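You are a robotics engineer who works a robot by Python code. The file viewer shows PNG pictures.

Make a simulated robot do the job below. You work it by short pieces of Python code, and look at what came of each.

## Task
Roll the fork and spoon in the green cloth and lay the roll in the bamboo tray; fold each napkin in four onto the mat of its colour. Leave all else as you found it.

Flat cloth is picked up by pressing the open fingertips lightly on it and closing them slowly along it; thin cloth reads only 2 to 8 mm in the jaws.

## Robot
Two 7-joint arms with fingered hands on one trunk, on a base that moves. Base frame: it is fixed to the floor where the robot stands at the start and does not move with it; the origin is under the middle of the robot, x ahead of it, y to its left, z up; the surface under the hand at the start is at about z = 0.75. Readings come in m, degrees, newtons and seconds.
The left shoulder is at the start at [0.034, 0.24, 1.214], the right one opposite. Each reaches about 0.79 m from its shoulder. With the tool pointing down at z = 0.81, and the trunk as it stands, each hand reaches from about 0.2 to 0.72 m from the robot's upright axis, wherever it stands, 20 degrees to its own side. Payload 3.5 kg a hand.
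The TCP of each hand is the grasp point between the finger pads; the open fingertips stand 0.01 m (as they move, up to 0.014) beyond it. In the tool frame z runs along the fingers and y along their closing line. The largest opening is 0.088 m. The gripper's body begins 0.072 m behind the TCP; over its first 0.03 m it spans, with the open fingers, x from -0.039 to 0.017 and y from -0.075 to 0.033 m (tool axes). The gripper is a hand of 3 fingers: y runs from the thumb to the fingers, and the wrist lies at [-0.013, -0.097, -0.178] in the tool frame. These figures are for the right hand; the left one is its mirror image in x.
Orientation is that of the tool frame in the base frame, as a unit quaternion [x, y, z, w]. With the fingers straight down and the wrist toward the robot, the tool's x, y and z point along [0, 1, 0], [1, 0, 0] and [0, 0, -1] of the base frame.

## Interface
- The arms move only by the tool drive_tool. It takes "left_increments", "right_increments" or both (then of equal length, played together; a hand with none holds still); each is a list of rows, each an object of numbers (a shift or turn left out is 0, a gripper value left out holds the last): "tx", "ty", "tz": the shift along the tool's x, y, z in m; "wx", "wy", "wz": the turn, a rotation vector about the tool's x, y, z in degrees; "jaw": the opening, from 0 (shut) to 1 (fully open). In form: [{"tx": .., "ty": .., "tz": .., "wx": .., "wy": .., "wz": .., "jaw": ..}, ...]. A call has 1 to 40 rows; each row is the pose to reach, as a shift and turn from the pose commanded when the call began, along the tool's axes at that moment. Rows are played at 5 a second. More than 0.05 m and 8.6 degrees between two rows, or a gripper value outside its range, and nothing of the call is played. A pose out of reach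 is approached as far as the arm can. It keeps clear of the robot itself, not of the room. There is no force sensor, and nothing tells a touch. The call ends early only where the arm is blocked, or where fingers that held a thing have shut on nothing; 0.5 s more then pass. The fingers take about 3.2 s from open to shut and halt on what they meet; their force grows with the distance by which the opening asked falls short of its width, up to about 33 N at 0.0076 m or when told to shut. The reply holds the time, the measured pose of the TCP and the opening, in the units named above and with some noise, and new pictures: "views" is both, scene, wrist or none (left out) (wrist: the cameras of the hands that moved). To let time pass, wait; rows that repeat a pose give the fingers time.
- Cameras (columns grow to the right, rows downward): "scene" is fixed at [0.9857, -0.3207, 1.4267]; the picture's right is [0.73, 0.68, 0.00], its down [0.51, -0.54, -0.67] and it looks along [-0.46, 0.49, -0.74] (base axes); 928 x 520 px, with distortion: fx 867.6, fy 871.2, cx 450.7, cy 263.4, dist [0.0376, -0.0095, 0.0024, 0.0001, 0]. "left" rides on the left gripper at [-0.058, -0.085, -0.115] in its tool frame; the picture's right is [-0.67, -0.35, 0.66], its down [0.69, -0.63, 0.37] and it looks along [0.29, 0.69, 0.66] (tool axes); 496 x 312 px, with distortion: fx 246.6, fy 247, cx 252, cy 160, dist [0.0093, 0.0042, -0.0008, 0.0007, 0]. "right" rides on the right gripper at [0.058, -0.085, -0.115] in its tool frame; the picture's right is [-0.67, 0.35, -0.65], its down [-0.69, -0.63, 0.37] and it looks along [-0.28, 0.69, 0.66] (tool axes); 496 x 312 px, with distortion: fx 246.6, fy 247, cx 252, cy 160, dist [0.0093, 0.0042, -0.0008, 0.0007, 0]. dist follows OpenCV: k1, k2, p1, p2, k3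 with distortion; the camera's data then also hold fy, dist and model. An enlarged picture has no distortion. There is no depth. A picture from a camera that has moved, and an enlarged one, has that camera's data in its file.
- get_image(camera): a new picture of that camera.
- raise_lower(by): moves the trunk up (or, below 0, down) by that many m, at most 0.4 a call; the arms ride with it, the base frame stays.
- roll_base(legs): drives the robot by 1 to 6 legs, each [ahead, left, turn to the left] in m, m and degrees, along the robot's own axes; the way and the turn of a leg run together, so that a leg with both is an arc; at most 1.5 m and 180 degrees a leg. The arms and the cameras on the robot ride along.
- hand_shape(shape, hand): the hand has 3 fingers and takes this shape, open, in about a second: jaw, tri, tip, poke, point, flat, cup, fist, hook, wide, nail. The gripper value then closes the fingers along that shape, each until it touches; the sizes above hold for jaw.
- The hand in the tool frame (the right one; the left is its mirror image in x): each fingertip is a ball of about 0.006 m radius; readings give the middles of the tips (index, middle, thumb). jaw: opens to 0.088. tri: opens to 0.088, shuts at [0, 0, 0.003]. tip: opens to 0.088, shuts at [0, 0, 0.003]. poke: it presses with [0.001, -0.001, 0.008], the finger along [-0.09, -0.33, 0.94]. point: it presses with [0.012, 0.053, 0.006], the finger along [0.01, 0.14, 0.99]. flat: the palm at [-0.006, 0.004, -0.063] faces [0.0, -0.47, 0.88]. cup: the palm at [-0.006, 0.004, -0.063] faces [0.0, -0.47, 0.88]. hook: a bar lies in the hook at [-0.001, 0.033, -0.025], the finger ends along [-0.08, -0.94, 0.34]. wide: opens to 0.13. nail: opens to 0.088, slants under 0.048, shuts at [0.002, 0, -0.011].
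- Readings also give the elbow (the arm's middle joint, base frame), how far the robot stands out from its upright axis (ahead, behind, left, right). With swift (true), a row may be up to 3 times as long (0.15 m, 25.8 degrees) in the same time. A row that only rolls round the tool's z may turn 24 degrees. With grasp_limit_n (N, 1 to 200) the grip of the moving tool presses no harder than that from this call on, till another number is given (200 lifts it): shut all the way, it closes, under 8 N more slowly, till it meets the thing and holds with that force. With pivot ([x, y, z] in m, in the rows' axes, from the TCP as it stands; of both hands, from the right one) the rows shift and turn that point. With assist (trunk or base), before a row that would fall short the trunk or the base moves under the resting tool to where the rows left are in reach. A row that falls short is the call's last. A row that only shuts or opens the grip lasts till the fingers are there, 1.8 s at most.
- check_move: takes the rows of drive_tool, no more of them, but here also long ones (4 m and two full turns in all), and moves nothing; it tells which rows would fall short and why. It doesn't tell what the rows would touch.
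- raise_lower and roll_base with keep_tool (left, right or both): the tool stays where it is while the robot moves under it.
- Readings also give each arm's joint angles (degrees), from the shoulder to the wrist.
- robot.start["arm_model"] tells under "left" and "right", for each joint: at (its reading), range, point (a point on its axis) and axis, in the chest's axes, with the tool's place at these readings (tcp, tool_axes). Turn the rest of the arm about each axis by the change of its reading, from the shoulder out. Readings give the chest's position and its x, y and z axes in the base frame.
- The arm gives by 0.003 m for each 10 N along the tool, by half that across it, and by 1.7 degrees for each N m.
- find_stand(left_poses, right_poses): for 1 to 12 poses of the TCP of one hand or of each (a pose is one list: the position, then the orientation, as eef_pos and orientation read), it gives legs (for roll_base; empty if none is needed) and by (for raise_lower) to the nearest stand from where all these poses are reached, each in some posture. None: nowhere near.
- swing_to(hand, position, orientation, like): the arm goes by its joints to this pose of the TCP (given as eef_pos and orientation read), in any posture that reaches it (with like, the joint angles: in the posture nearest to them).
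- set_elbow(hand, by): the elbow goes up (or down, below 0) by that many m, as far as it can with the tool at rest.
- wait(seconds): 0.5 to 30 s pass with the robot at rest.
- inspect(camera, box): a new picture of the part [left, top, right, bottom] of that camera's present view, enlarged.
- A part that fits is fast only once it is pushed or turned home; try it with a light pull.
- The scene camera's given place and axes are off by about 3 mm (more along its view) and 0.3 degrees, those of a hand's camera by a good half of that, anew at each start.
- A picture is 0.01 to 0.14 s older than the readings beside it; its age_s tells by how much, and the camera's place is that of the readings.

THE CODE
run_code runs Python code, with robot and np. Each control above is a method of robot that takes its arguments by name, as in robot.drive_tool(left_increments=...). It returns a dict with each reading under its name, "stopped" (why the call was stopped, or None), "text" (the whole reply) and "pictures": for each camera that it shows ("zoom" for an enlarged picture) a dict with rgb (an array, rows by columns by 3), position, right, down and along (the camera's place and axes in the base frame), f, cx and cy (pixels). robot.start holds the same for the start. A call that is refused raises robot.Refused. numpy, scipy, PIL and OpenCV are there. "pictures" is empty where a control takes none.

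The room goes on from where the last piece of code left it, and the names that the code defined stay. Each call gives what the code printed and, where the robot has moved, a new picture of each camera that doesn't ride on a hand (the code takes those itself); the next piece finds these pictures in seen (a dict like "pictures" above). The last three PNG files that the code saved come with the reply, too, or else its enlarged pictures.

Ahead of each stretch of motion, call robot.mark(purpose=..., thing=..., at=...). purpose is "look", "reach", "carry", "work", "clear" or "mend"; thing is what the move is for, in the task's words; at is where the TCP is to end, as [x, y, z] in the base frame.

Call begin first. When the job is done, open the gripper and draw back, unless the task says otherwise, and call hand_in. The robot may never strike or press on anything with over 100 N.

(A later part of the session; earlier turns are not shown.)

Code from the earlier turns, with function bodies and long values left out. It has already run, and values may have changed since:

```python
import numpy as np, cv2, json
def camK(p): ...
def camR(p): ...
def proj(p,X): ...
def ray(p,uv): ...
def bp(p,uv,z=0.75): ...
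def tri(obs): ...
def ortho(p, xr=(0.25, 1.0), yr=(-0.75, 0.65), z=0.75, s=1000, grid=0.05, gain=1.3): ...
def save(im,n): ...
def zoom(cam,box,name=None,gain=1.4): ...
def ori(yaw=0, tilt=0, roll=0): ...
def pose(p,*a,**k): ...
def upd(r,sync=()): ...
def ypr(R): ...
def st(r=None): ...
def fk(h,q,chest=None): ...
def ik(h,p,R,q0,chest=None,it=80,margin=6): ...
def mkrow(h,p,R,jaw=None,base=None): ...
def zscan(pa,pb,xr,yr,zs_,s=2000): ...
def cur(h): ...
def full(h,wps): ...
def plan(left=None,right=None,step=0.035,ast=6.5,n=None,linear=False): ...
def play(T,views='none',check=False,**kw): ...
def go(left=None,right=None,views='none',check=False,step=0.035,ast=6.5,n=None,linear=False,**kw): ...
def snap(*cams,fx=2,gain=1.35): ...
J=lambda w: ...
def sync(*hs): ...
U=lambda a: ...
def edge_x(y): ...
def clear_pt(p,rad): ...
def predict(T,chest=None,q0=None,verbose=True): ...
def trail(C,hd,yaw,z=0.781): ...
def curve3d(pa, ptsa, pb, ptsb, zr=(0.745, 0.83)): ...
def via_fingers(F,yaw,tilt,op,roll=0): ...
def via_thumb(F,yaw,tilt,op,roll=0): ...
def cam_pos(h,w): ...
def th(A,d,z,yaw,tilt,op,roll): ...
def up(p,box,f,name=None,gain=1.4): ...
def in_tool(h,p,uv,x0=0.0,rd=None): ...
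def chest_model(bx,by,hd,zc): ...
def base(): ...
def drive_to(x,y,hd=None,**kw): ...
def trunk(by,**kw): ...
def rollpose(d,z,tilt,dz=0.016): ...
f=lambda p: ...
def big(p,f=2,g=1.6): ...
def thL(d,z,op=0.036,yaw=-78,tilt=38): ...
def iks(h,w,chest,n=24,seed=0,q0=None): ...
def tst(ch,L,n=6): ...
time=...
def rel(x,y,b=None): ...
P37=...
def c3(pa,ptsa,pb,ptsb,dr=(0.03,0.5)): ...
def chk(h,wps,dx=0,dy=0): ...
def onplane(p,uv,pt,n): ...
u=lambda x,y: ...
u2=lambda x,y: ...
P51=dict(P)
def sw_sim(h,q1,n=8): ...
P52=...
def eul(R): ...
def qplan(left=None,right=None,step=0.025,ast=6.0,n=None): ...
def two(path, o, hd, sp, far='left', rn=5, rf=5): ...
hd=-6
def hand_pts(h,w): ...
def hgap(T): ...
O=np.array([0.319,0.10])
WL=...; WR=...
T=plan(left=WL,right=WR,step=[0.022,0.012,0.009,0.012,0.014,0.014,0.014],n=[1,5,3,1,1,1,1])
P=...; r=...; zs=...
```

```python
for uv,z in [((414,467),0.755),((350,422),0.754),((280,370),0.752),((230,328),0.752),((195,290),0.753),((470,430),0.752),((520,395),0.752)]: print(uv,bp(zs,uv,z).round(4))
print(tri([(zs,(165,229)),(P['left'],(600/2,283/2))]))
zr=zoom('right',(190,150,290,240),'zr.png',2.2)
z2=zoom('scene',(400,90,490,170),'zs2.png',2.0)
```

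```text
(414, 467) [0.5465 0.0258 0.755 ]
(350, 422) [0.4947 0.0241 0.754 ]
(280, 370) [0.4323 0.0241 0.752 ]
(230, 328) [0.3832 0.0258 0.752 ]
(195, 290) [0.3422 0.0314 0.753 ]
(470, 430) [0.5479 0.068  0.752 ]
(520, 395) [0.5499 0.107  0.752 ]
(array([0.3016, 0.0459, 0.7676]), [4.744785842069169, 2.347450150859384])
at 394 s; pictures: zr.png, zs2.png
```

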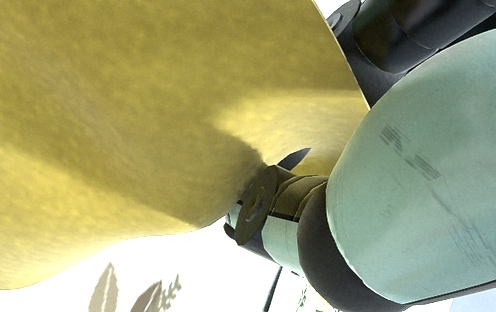

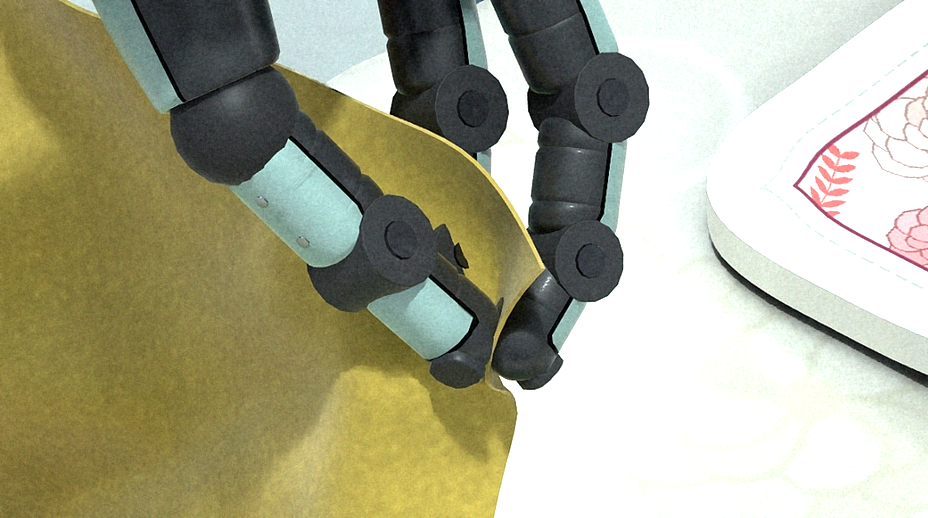

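```python
O=np.array([0.324,0.032])
WL,WR=two([(0.105,0.868,5),(0.07,0.845,13),(0.042,0.811,19),(0.025,0.773,23)],O,-1.2,0.21,'right',8,30)
T=plan(left=WL,right=WR,step=0.012); predict(T); r=play(T,check=True); print(hgap(T).min(),cam_pos('right',WR[-1]))
if 'every row is in reach' in r['text']:
    robot.mark(purpose='work',thing='yellow napkin',at=list(WL[-1][:3]))
    r=play(T); st(r)
    P=snap('right','left','scene'); P66=dict(P)
    zs=zoom('scene',(200,100,500,320),'zs.png',1.8)
```

```text
left min clear 0.171 row 14 elb [0.352 0.337 1.089] ikerr 0.0003 elbow angle 107..132 qend [ 89.  29. -97. 107.  80. -66.  38.] elb end [0.352 0.337 1.089]
right min clear 0.083 row 14 elb [ 0.227 -0.227  0.951] ikerr 0.0002 elbow angle 60..78 qend [ 57.  26. -49.  60. 128. -50. -96.] elb end [ 0.227 -0.227  0.951]
every row is in reach | rows 15
0.08 [ 0.4454 -0.0687  0.8069]
left [0.3264 0.0583 0.7715] ytr [-91.3 -22.5   8.2] w 0.0 err mm [ 1.9  1.3 -1.5] elb [0.35, 0.339, 1.093] q [89.8, 29.8, -97.3, 107.4, 79.7, -65.4, 37.7]
right [0.5361 0.0527 0.7717] ytr [ 88.8  22.9 -29.8] w 0.0 err mm [ 1.6  0.1 -1.3] elb [0.225, -0.227, 0.951] q [57.2, 25.9, -48.9, 60.1, 126.8, -50.5, -94.7]
t 398.4 base [-0.0544, 0.1053, -6.4] chest [-0.0316, 0.1059, 1.126] trunk [-0.204, 0.25]
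at 398 s; pictures: scene, right.png, left.png, zs.png
```

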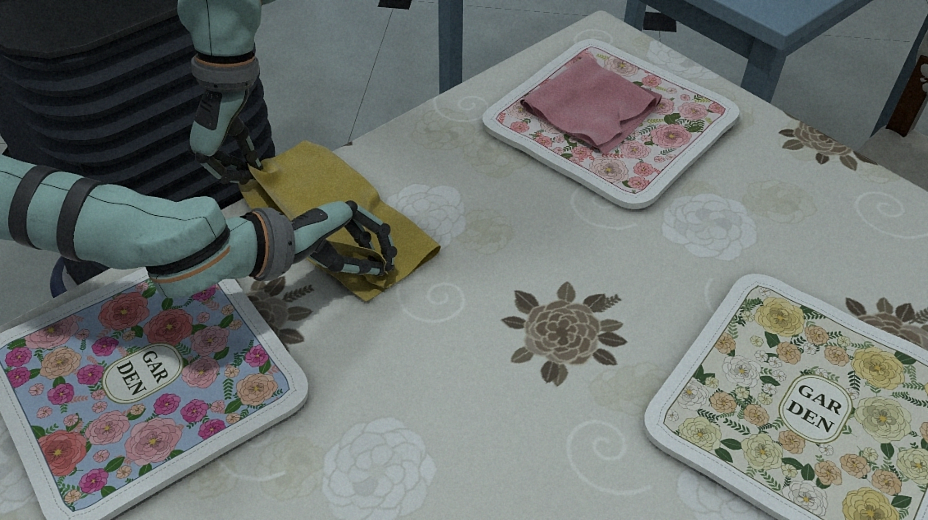

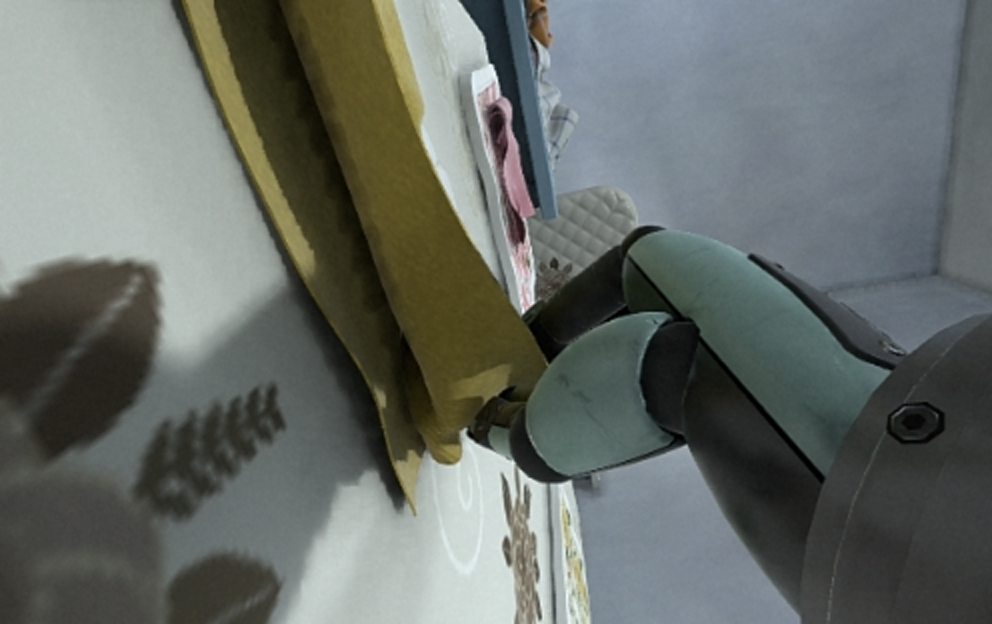

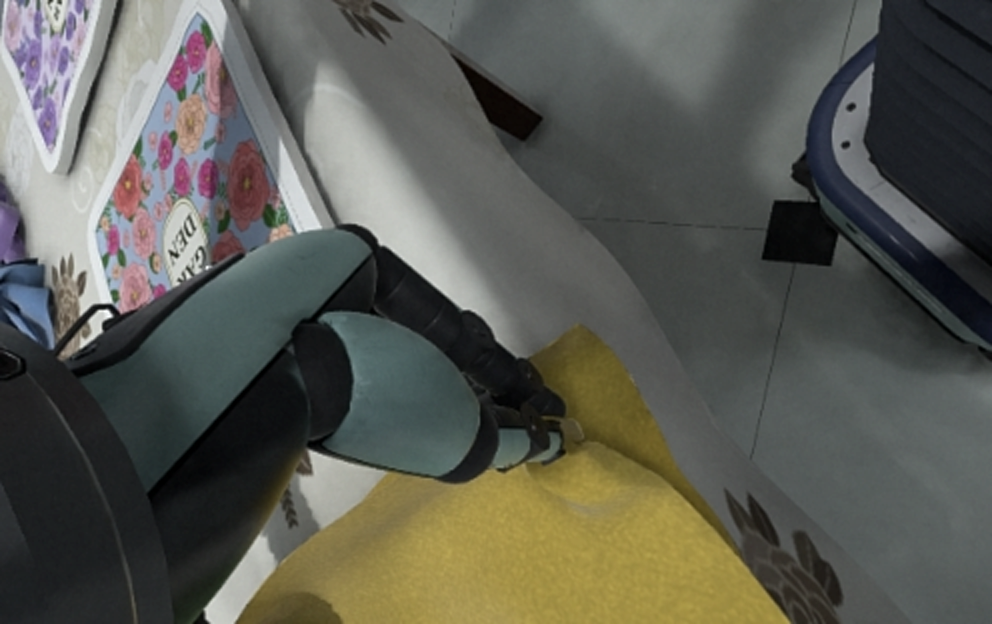

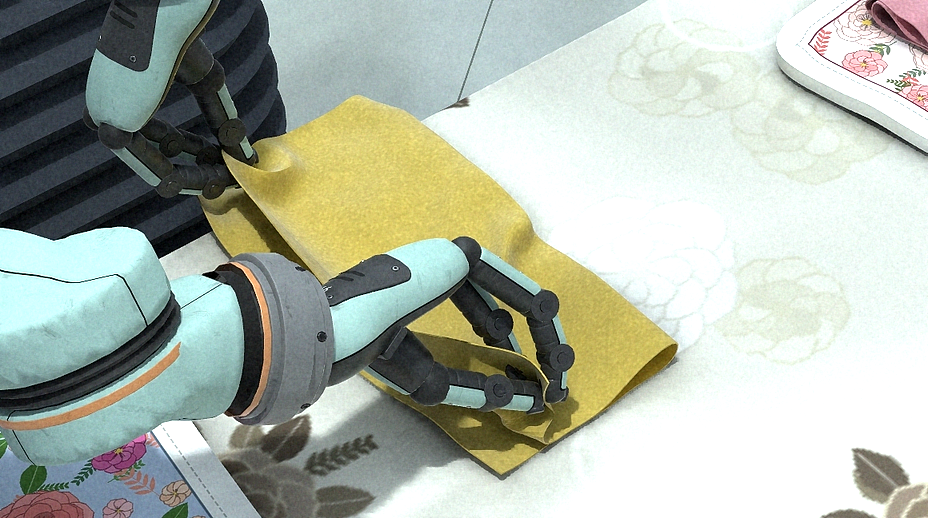

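```python
print('crease far',bp(zs,(677,347),0.757),'crease near',bp(zs,(358,96),0.757),'mid',bp(zs,(480,170),0.757))
print('foot',tri([(zs,(546,443)),(P['right'],(440/2,462/2))]),bp(zs,(546,443),0.756))
print('bottom corner',tri([(zs,(502,475)),(P['right'],(415/2,516/2))]))
z2=zoom('scene',(320,230,450,310),'zs.png',1.8)
z3=zoom('right',(170,140,290,270),'zr.png',2.2)
z4=zoom('left',(230,150,370,270),'zl.png',1.8)
```

```text
crease far [0.5503 0.1278 0.757 ] crease near [0.3146 0.143  0.757 ] mid [0.3999 0.1474 0.757 ]
foot (array([0.5484, 0.0482, 0.7558]), [2.960402627476128, 2.1010927872938745]) [0.5475 0.0493 0.756 ]
bottom corner (array([0.5458, 0.0247, 0.7536]), [1.9635859983780912, 1.6665993822136698])
at 398 s; pictures: zs.png, zr.png, zl.png
```

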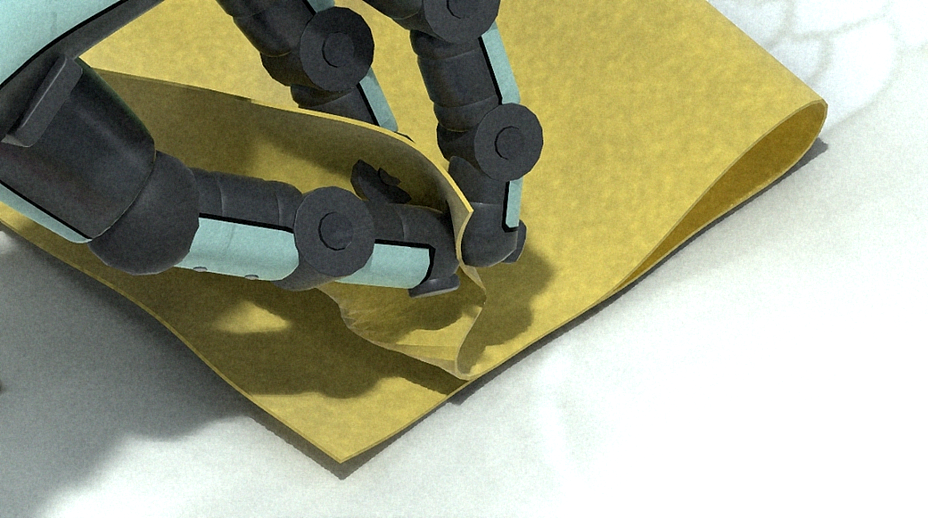

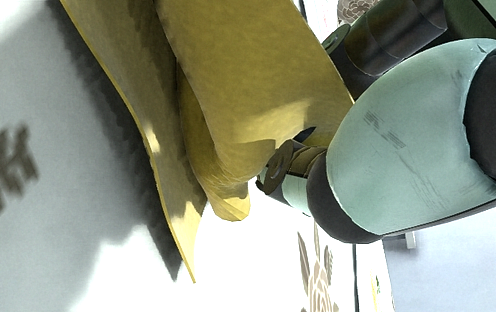

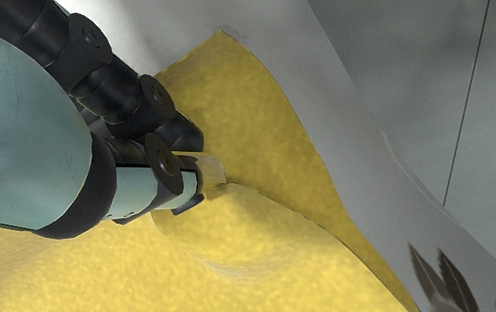

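```python
WL,WR=two([(0.06,0.812,16),(0.11,0.852,3),(0.148,0.853,-3),(0.125,0.842,4),(0.088,0.826,13),(0.055,0.798,20),(0.036,0.778,24)],O,-3,0.21,'right',8,30)
T=plan(left=WL,right=WR,step=0.013); predict(T); r=play(T,check=True); print(hgap(T).min())
if 'every row is in reach' in r['text']:
    robot.mark(purpose='mend',thing='yellow napkin',at=list(WL[-1][:3]))
    r=play(T); st(r)
    P=snap('right','left','scene'); P67=dict(P)
    zs=zoom('scene',(200,100,500,320),'zs.png',1.8)
```

```text
left min clear 0.176 row 25 elb [0.354 0.343 1.098] ikerr 0.0003 elbow angle 109..131 qend [ 90.  31. -97. 109.  82. -66.  36.] elb end [0.354 0.343 1.098]
right min clear 0.086 row 25 elb [ 0.228 -0.231  0.952] ikerr 0.0002 elbow angle 62..76 qend [ 57.  27. -50.  62. 127. -47. -95.] elb end [ 0.228 -0.231  0.952]
every row is in reach | rows 26
0.078
left [0.3282 0.0685 0.7766] ytr [-93.1 -23.8   7.9] w 0.0 err mm [ 2.3  0.5 -1.4] elb [0.35, 0.347, 1.097] q [89.9, 31.4, -96.8, 108.5, 81.6, -66.5, 35.0]
right [0.5369 0.0572 0.7768] ytr [ 87.3  23.8 -30.1] w 0.0 err mm [ 1.3  0.2 -1.2] elb [0.224, -0.229, 0.952] q [57.1, 26.3, -49.5, 61.7, 126.3, -47.9, -94.4]
t 404.1 base [-0.0544, 0.1053, -6.4] chest [-0.0316, 0.1057, 1.1262] trunk [-0.204, 0.25]
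at 404 s; pictures: scene, right.png, left.png, zs.png
```

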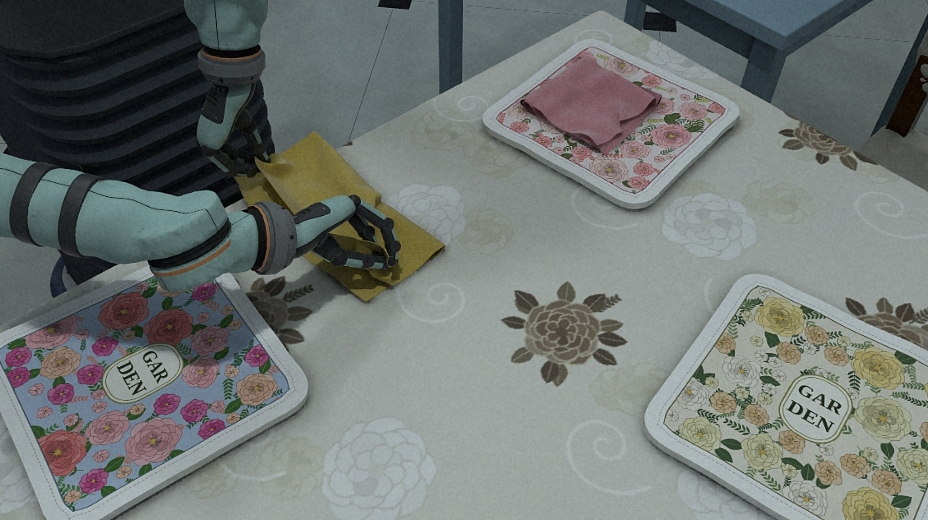

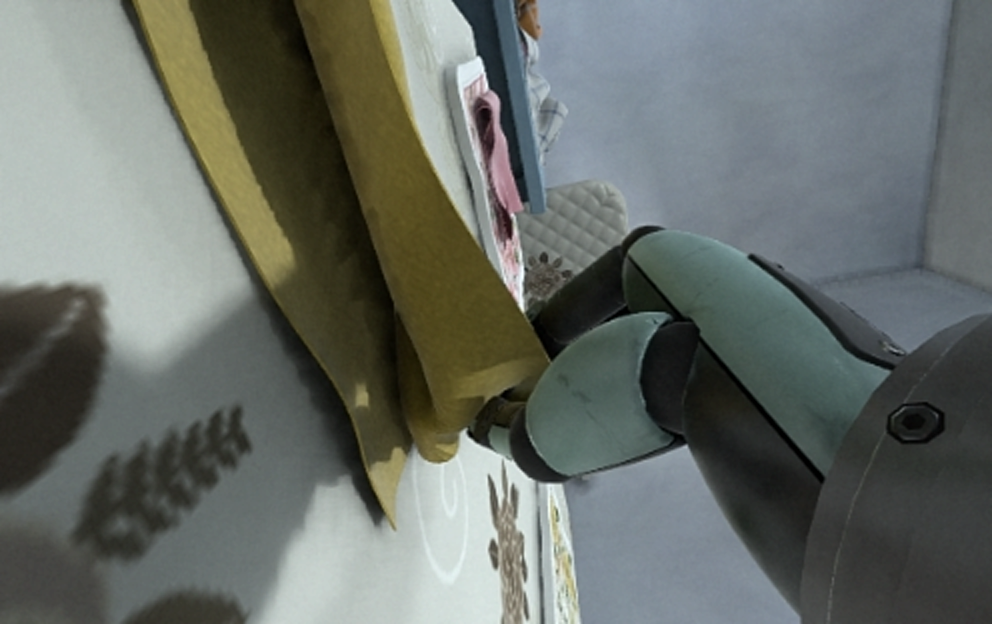

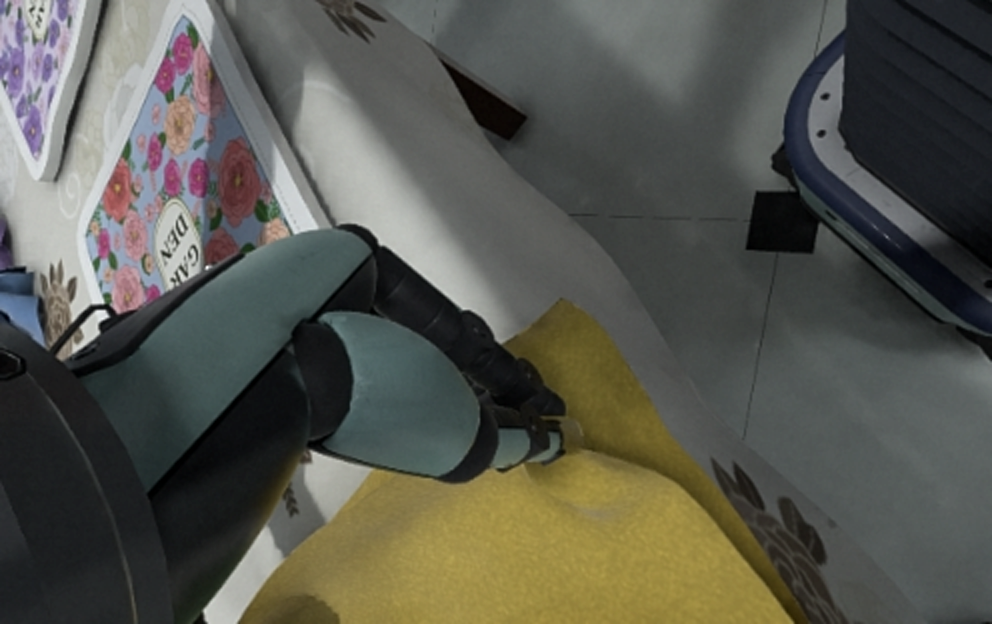

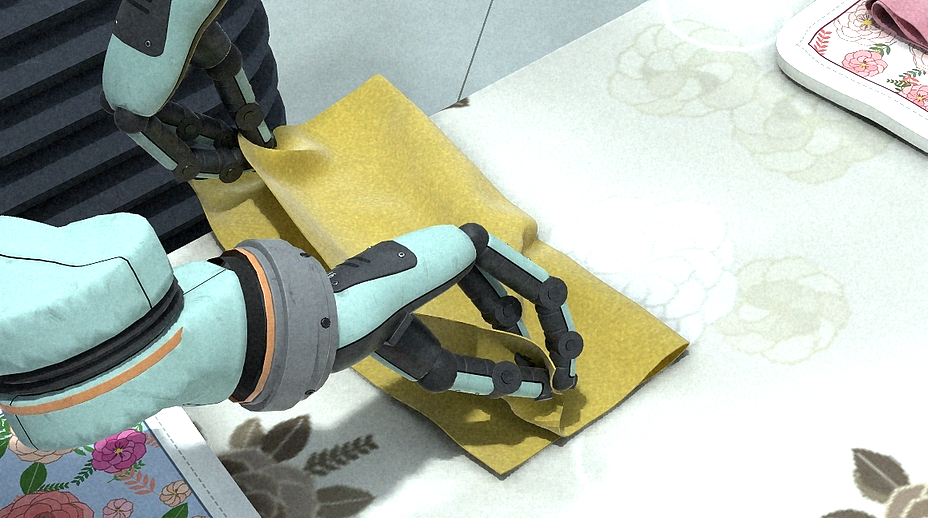

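```python
print('crease far',bp(zs,(689,344),0.757),'crease near',bp(zs,(378,73),0.757),'foot',bp(zs,(562,433),0.756))
O=np.array([0.322,0.032])
WL,WR=two([(0.019,0.772,28,0),(0.016,0.774,28,J(0.010)),(0.006,0.782,27,J(0.034)),(-0.003,0.80,24,J(0.044)),(-0.01,0.85,12,J(0.05))],O,-2.8,0.213,'right',8,27)
T=plan(left=WL,right=WR,n=[3,3,5,2,3],step=0.02); r=play(T,check=True); print(hgap(T).min(),min(cam_pos('right',w)[2] for w in T['right']))
if 'every row is in reach' in r['text']:
    robot.mark(purpose='clear',thing='yellow napkin',at=list(WL[-1][:3]))
    r=play(T); st(r)
    P=snap('right','left','scene'); P68=dict(P)
    zs=zoom('scene',(200,100,500,320),'zs.png',1.8)
```

```text
crease far [0.553  0.1328 0.757 ] crease near [0.3082 0.1617 0.757 ] foot [0.5485 0.058  0.756 ]
every row is in reach | rows 16
0.098 0.8005847494209173
left [0.3241 0.0231 0.8491] ytr [-92.6 -11.6   8.2] w 0.05 err mm [ 2.6  1.1 -0.9] elb [0.352, 0.358, 1.12] q [92.7, 34.8, -88.1, 113.7, 82.5, -62.2, 34.5]
right [0.5367 0.0116 0.8493] ytr [ 86.8  12.1 -27.1] w 0.0496 err mm [ 2.4 -0.  -0.7] elb [0.24, -0.289, 1.031] q [68.8, 42.4, -62.0, 79.8, 114.0, -42.5, -62.9]
t 407.8 base [-0.0544, 0.1053, -6.4] chest [-0.0314, 0.1054, 1.1259] trunk [-0.204, 0.25]
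at 408 s; pictures: scene, right.png, left.png, zs.png
```

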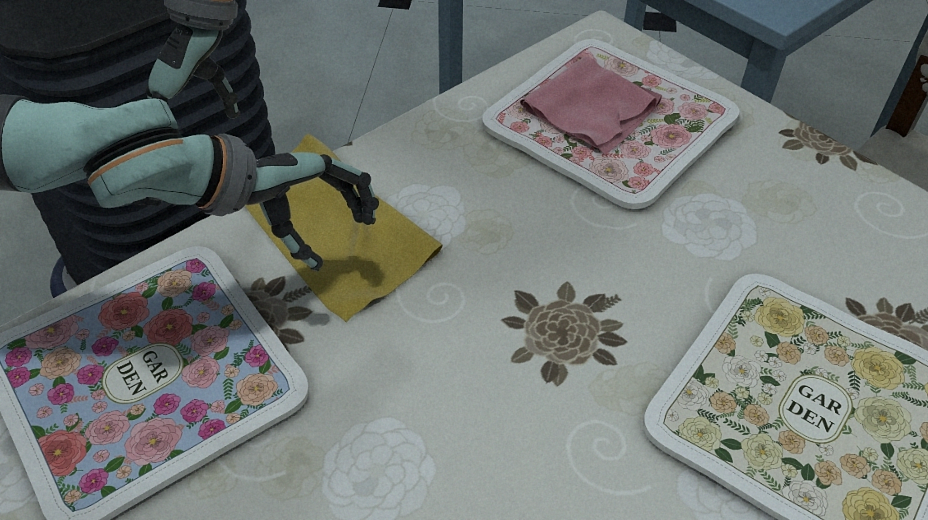

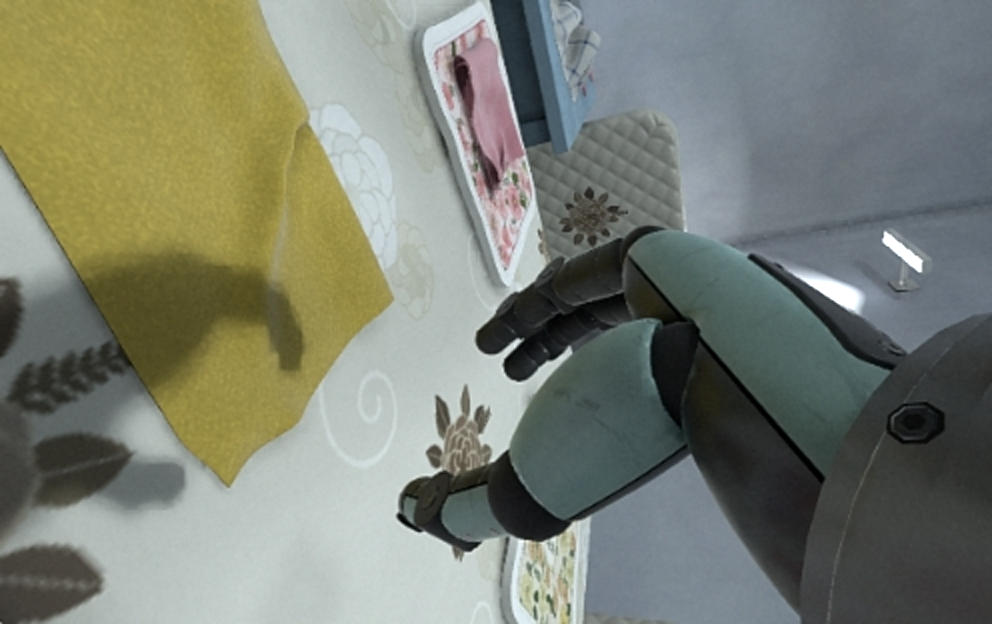

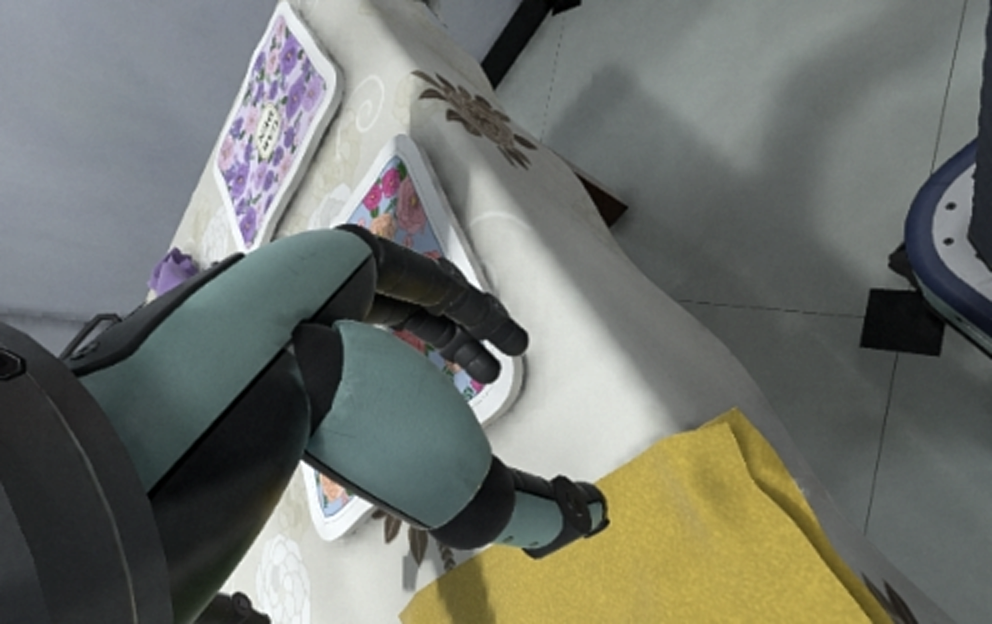

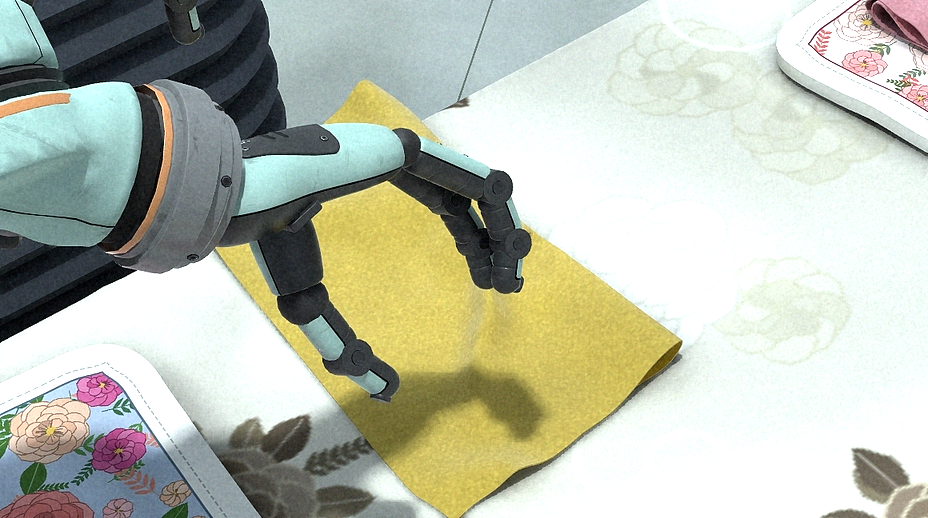

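```python
z2=zoom('scene',(290,210,460,335),'zs.png',1.7)
save(ortho(P['scene'],(0.25,0.62),(-0.08,0.25),z=0.754,s=2000,grid=0.025),'o.png')
save(ortho(P['right'],(0.25,0.62),(-0.08,0.25),z=0.754,s=2000,grid=0.025),'o2.png')
print(tri([(P['scene'],(346,321)),(P['right'],(229/2,486/2))]),tri([(P['scene'],(442,246)),(P['right'],(393/2,299/2))]))
print([bp(P['left'],np.array(u)/2,0.755).round(4) for u in [(736,407),(727,421),(670,437),(600,483),(402,617)]])
```

```text
(array([ 0.5479, -0.0048,  0.7526]), [0.28588863990717, 0.468004749174944]) (array([0.5548, 0.1252, 0.7622]), [1.3497712356842855, 1.2557094193655862])
[array([0.2986, 0.044 , 0.755 ]), array([0.3053, 0.0456, 0.755 ]), array([0.3283, 0.0349, 0.755 ]), array([0.3701, 0.028 , 0.755 ]), array([0.5438, 0.0013, 0.755 ])]
at 408 s; pictures: zs.png, o.png, o2.png
```

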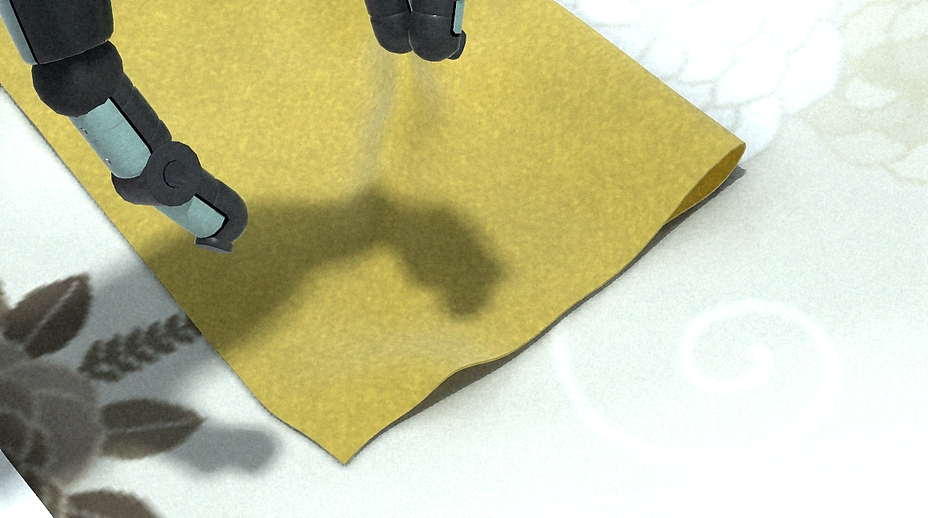

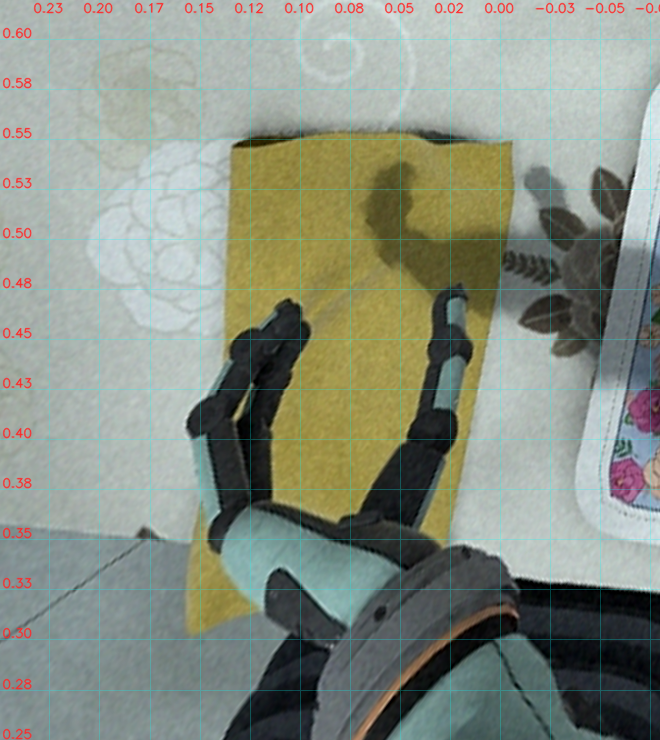

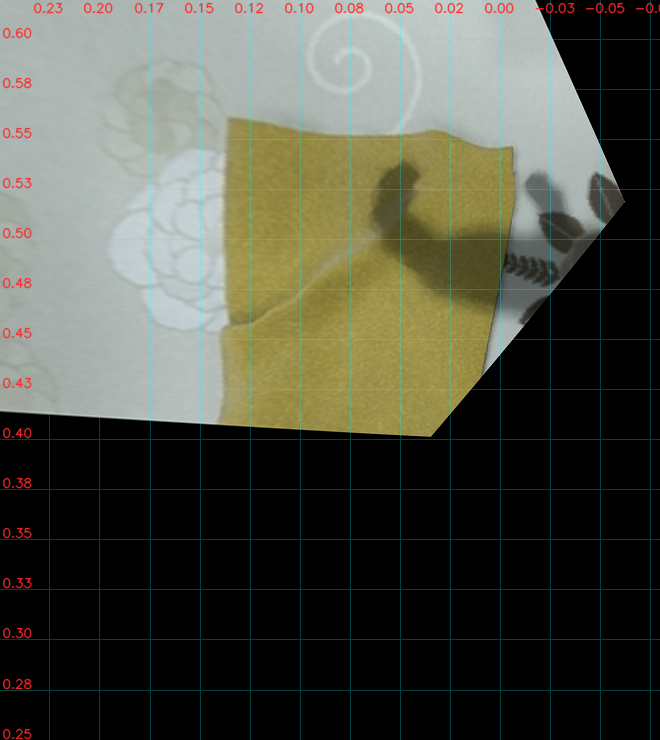

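```python
WR=[(0.532,0.07,0.80,86,0,-8,J(0.012)),(0.530,0.086,0.7625,86,0,-4,J(0.004)),(0.531,0.112,0.7625,86,0,-4,J(0.004)),(0.531,0.112,0.80,86,0,-4,J(0.004))]
WL=[(0.315,0.07,0.86,-70,5,6,J(0.055)),(0.31,0.11,0.86,-55,12,5,J(0.06)),(0.31,0.125,0.86,-45,16,4,J(0.06)),(0.31,0.13,0.86,-40,18,3,J(0.065))]
T=plan(left=WL,right=WR,n=[7,4,6,3],step=0.02); predict(T); r=play(T,check=True); print(hgap(T).min())
if 'every row is in reach' in r['text']:
    robot.mark(purpose='mend',thing='yellow napkin',at=list(WR[2][:3]))
    r=play(T); st(r)
    P=snap('right','left','scene'); P69=dict(P)
    z2=zoom('scene',(200,100,500,330),'zs.png',1.7)
```

```text
left min clear 0.216 row 19 elb [-0.019  0.248  0.837] ikerr 0.0268 elbow angle 116..138 qend [ -4. -17. -19. 138.  31. -96.  -1.] elb end [-0.019  0.248  0.837]
right min clear 0.136 row 16 elb [ 0.285 -0.121  1.024] ikerr 0.0003 elbow angle 37..78 qend [ 82.  16. -72.  45. 124. -61. -44.] elb end [ 0.293 -0.141  1.043]
every row is in reach | rows 20
0.094
left [0.3112 0.1308 0.859 ] ytr [-40.2  18.    3.1] w 0.0663 err mm [ 1.2  0.8 -1. ] elb [0.02, 0.363, 0.819] q [2.6, 6.4, -27.3, 144.2, 32.9, -95.5, 24.3]
right [0.5322 0.1127 0.7989] ytr [86.2 -0.2 -4.1] w 0.0047 err mm [ 1.2  0.7 -1.1] elb [0.289, -0.138, 1.044] q [82.3, 15.3, -71.8, 44.5, 123.6, -61.9, -44.6]
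t 413.3 base [-0.0544, 0.1053, -6.4] chest [-0.0327, 0.1066, 1.1262] trunk [-0.204, 0.25]
at 413 s; pictures: scene, right.png, left.png, zs.png
```

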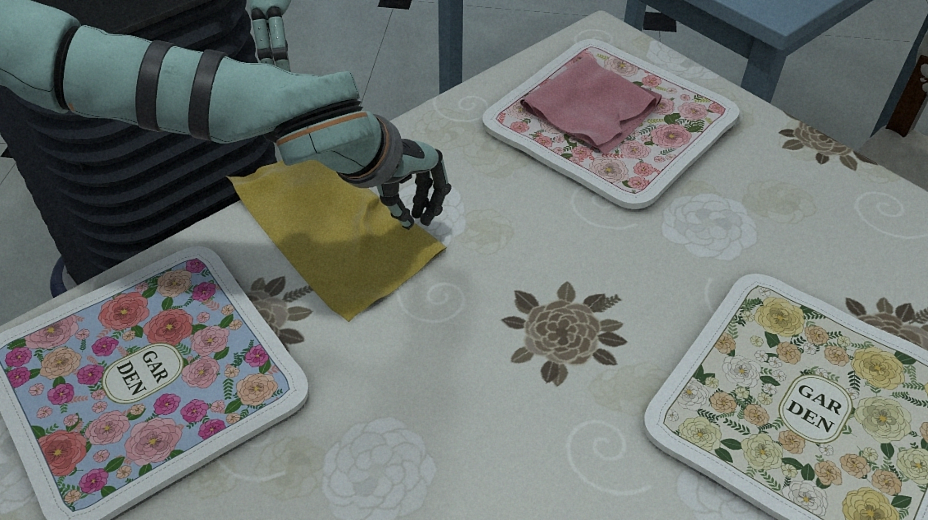

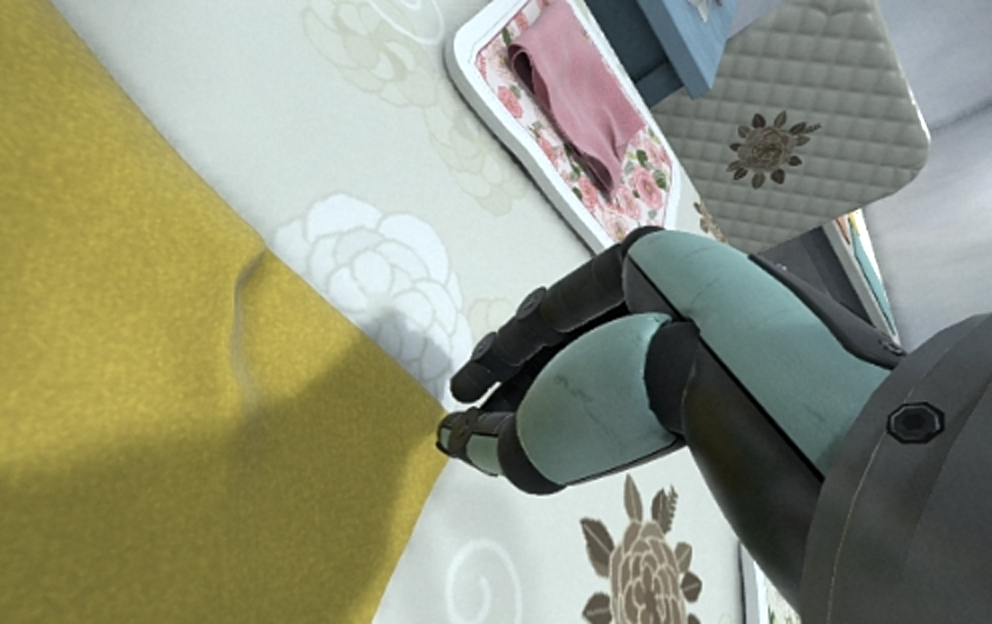

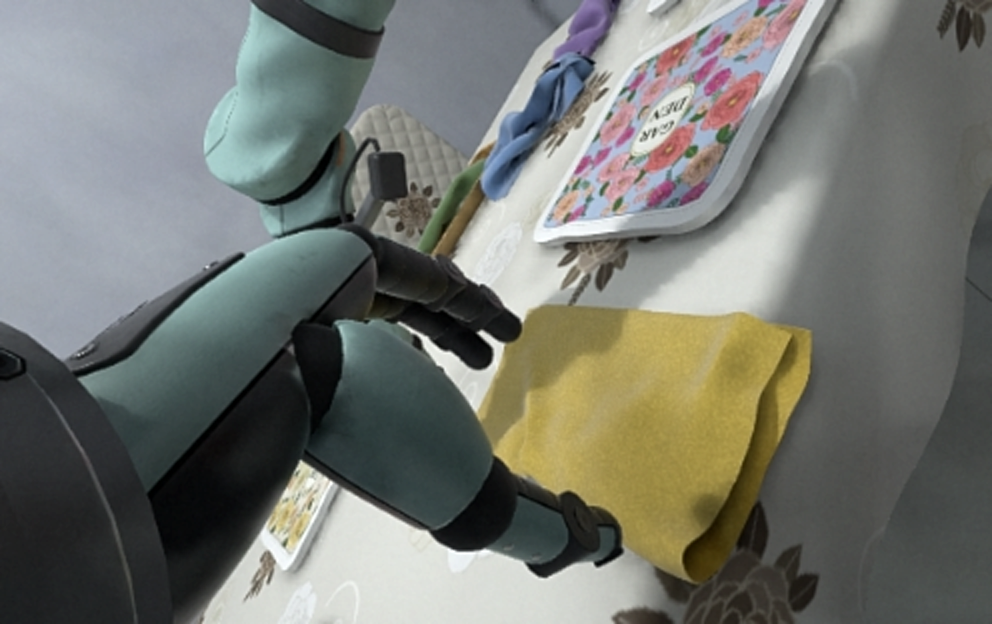

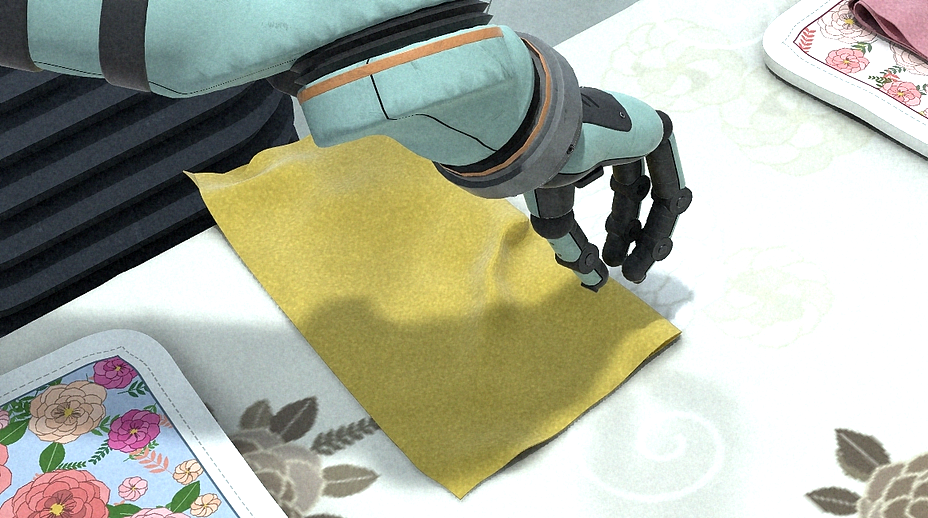

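```python
save(ortho(P52['left'],(0.7,1.12),(0.0,0.45),z=0.759,s=1800),'o.png')
save(ortho(P['scene'],(0.7,1.12),(0.0,0.45),z=0.759,s=1800),'o2.png')
def torel(X,b=(-0.0544,0.1053,-6.4)): d=np.array(X[:2])-np.array(b[:2]); return np.array([d@U(b[2]),d@U(b[2]+90),X[2]]).round(3)
for z in (0.06,0.12):
    print(z,[torel(bp(P66['left'],np.array(u)/2,z)) for u in [(870,40),(830,80),(806,140),(815,190),(880,265),(985,345)]])
print('leg',[bp(P66['left'],np.array(u)/2,0).round(3) for u in [(542,118),(525,140)]],bp(P51['right'],(70,117),0),bp(P51['right'],(83,123),0))
print('plate corner',torel(tri([(P37['scene'],(148,73)),(P37['right'],(108/2,140/2))])[0],(0.0698,-0.1126,-6.5)),tri([(P37['scene'],(148,73)),(P37['right'],(108/2,140/2))])[1])
print('skirt',[bp(P66['left'],np.array(u)/2,0.55).round(3) for u in [(500,145),(600,240),(690,390)]])
```

```text
0.06 [array([ 0.045, -0.254,  0.06 ]), array([ 0.105, -0.249,  0.06 ]), array([ 0.176, -0.206,  0.06 ]), array([ 0.213, -0.141,  0.06 ]), array([ 0.225, -0.007,  0.06 ]), array([0.212, 0.138, 0.06 ])]
0.12 [array([ 0.063, -0.234,  0.12 ]), array([ 0.119, -0.23 ,  0.12 ]), array([ 0.185, -0.189,  0.12 ]), array([ 0.219, -0.129,  0.12 ]), array([ 0.231, -0.005,  0.12 ]), array([0.218, 0.13 , 0.12 ])]
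leg [array([ 0.317, -0.568, -0.   ]), array([ 0.373, -0.571,  0.   ])] [0.4332 0.5239 0.    ] [ 0.4793  0.5097 -0.    ]
plate corner [0.183 0.122 0.893] [16.792958091078116, 18.514581513251112]
skirt [array([ 0.316, -0.183,  0.55 ]), array([ 0.314, -0.054,  0.55 ]), array([0.344, 0.069, 0.55 ])]
at 413 s; pictures: o.png, o2.png
```

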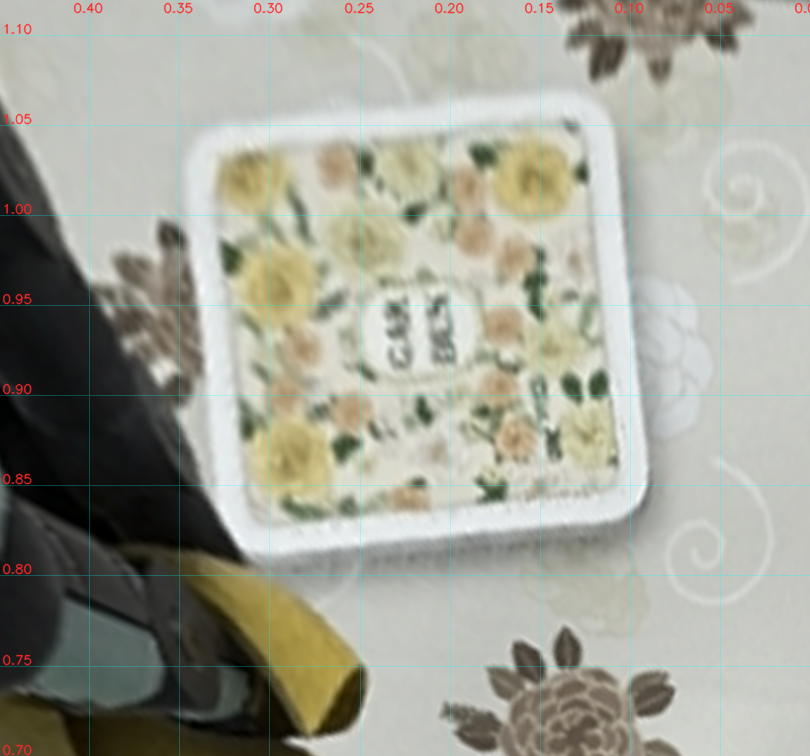

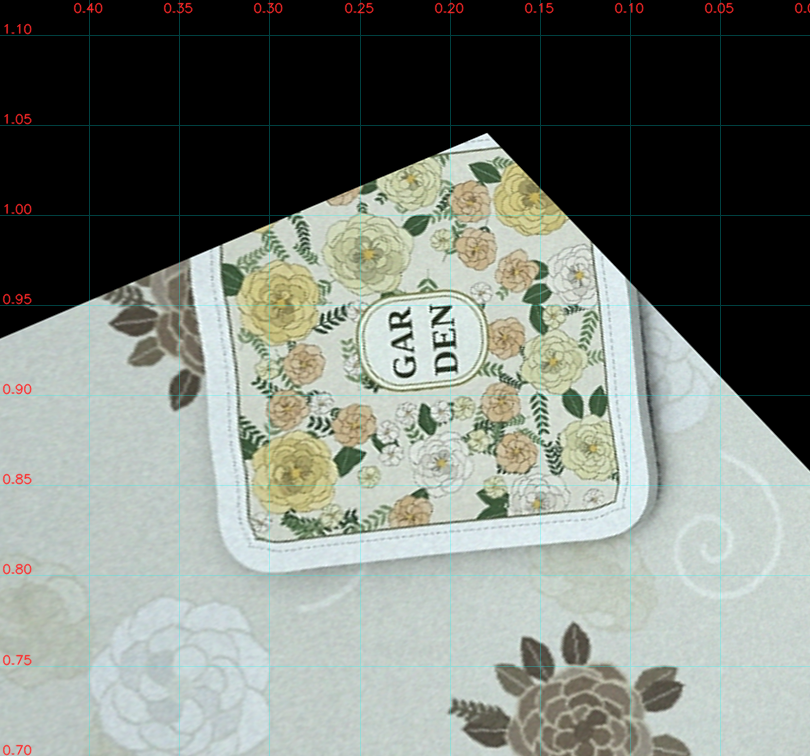

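```python
for uv in [(810,330),(806,385),(760,490),(710,578),(790,335),(755,420),(735,500)]:
    print(uv,onplane(P69['left'],np.array(uv)/2,(0.302,0.04,0),(*U(-4),0)).round(4))
robot.mark(purpose='reach',thing='yellow napkin',at=[0.30,0.09,0.76])
r=drive_to(-0.125,-0.015,-6); st(r)
WL=[(0.275,0.07,0.83,-20,32,0,J(0.075)),via_thumb((0.268,0.093,0.733),-5,42,0.08)]
WR=[(0.45,-0.10,0.86,72,4,-3,J(0.03)),(0.42,-0.17,0.89,66,8,0,J(0.045))]
T=qplan(left=WL,right=WR,step=0.02,ast=5); predict(T); r=play(T,check=True); print(hgap(T).min())
if 'every row is in reach' in r['text']:
    r=play(T); st(r)
    P=snap('right','left','scene'); P70=dict(P)
```

```text
(810, 330) [0.3019 0.0386 0.7472]
(806, 385) [0.3035 0.0612 0.7387]
(760, 490) [0.3071 0.1122 0.7471]
(710, 578) [0.3098 0.1511 0.7595]
(790, 335) [0.3025 0.0476 0.7587]
(755, 420) [0.3054 0.089  0.7629]
(735, 500) [0.3077 0.1211 0.7595]
left [0.2414 0.0107 0.8593] ytr [-40.   17.9   3.1] w 0.0663 err mm [0. 0. 0.] elb [-0.05, 0.242, 0.819] q [2.6, 6.4, -27.3, 144.2, 32.9, -95.5, 24.3]
right [ 0.4627 -0.0064  0.7994] ytr [86.4 -0.1 -4.1] w 0.0047 err mm [0. 0. 0.] elb [0.221, -0.257, 1.044] q [82.3, 15.3, -71.8, 44.6, 123.6, -61.9, -44.6]
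t 415.0 base [-0.1228, -0.0122, -6.0] chest [-0.1025, -0.0151, 1.1263] trunk [-0.204, 0.25]
left min clear 0.194 row 10 elb [-0.173  0.136  0.862] ikerr 0.0270 elbow angle 119..138 qend [-23. -17. -12. 119.   3. -13. -15.] elb end [-0.173  0.136  0.862]
right min clear 0.184 row 0 elb [ 0.223 -0.283  1.049] ikerr 0.0000 elbow angle 51..90 qend [ 77.  57. -70.  90. 121. -49. -23.] elb end [ 0.156 -0.457  1.096]
left hand would fall short: row 1, 2 (row 1: the arm would meet the robot's body; short by 0.003 m and 1.0 degrees; another posture of the arm reaches the last pose; with assist the robot looks for a place from which the rows are in reach) | rows 11
0.142
at 415 s; pictures: scene
```

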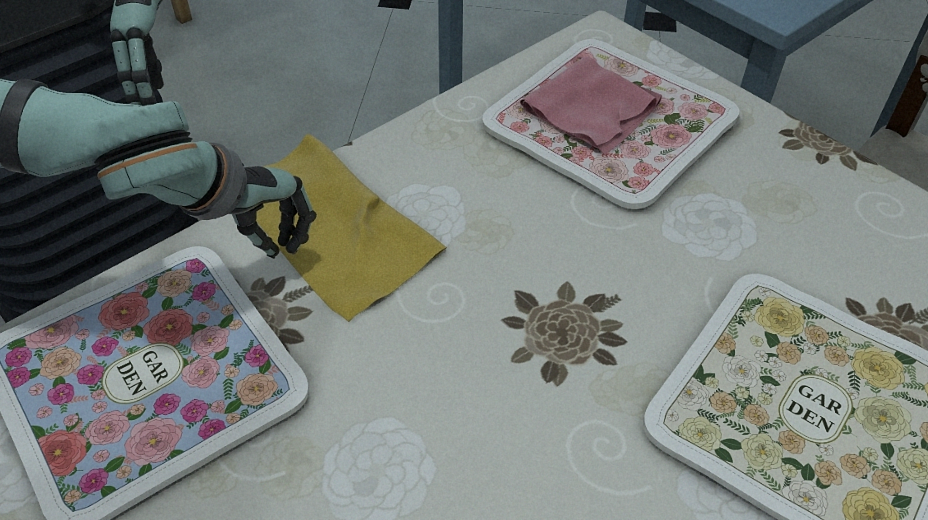

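```python
WL=[(0.29,0.06,0.85,-36,20,2,J(0.07)),(0.305,0.095,0.82,-18,33,0,J(0.075)),via_thumb((0.268,0.093,0.733),-5,42,0.08)]
WR=[(0.46,-0.06,0.84,78,2,-3,J(0.02)),(0.445,-0.12,0.875,72,5,-2,J(0.035)),(0.42,-0.17,0.89,66,8,0,J(0.045))]
T=qplan(left=WL,right=WR,step=0.02,ast=5); r=play(T,check=True); print(hgap(T).min())
if 'every row is in reach' in r['text']:
    r=play(T); st(r)
    P=snap('right','left','scene'); P70=dict(P)
```

```text
every row is in reach | rows 13
0.133
left [0.3015 0.0905 0.7654] ytr [-4.8 41.9  0.2] w 0.0808 err mm [ 0.6  0.4 -0.1] elb [-0.166, 0.196, 0.846] q [-19.8, -5.0, -19.0, 119.8, -39.7, -19.9, 38.9]
right [ 0.4201 -0.1692  0.8895] ytr [65.8  8.  -0. ] w 0.044 err mm [ 0.1  0.8 -0.5] elb [0.154, -0.456, 1.094] q [75.9, 56.7, -68.9, 90.1, 119.9, -49.5, -21.4]
t 418.6 base [-0.1227, -0.0121, -6.0] chest [-0.1026, -0.0151, 1.1266] trunk [-0.204, 0.25]
at 419 s; pictures: scene, right.png, left.png
```

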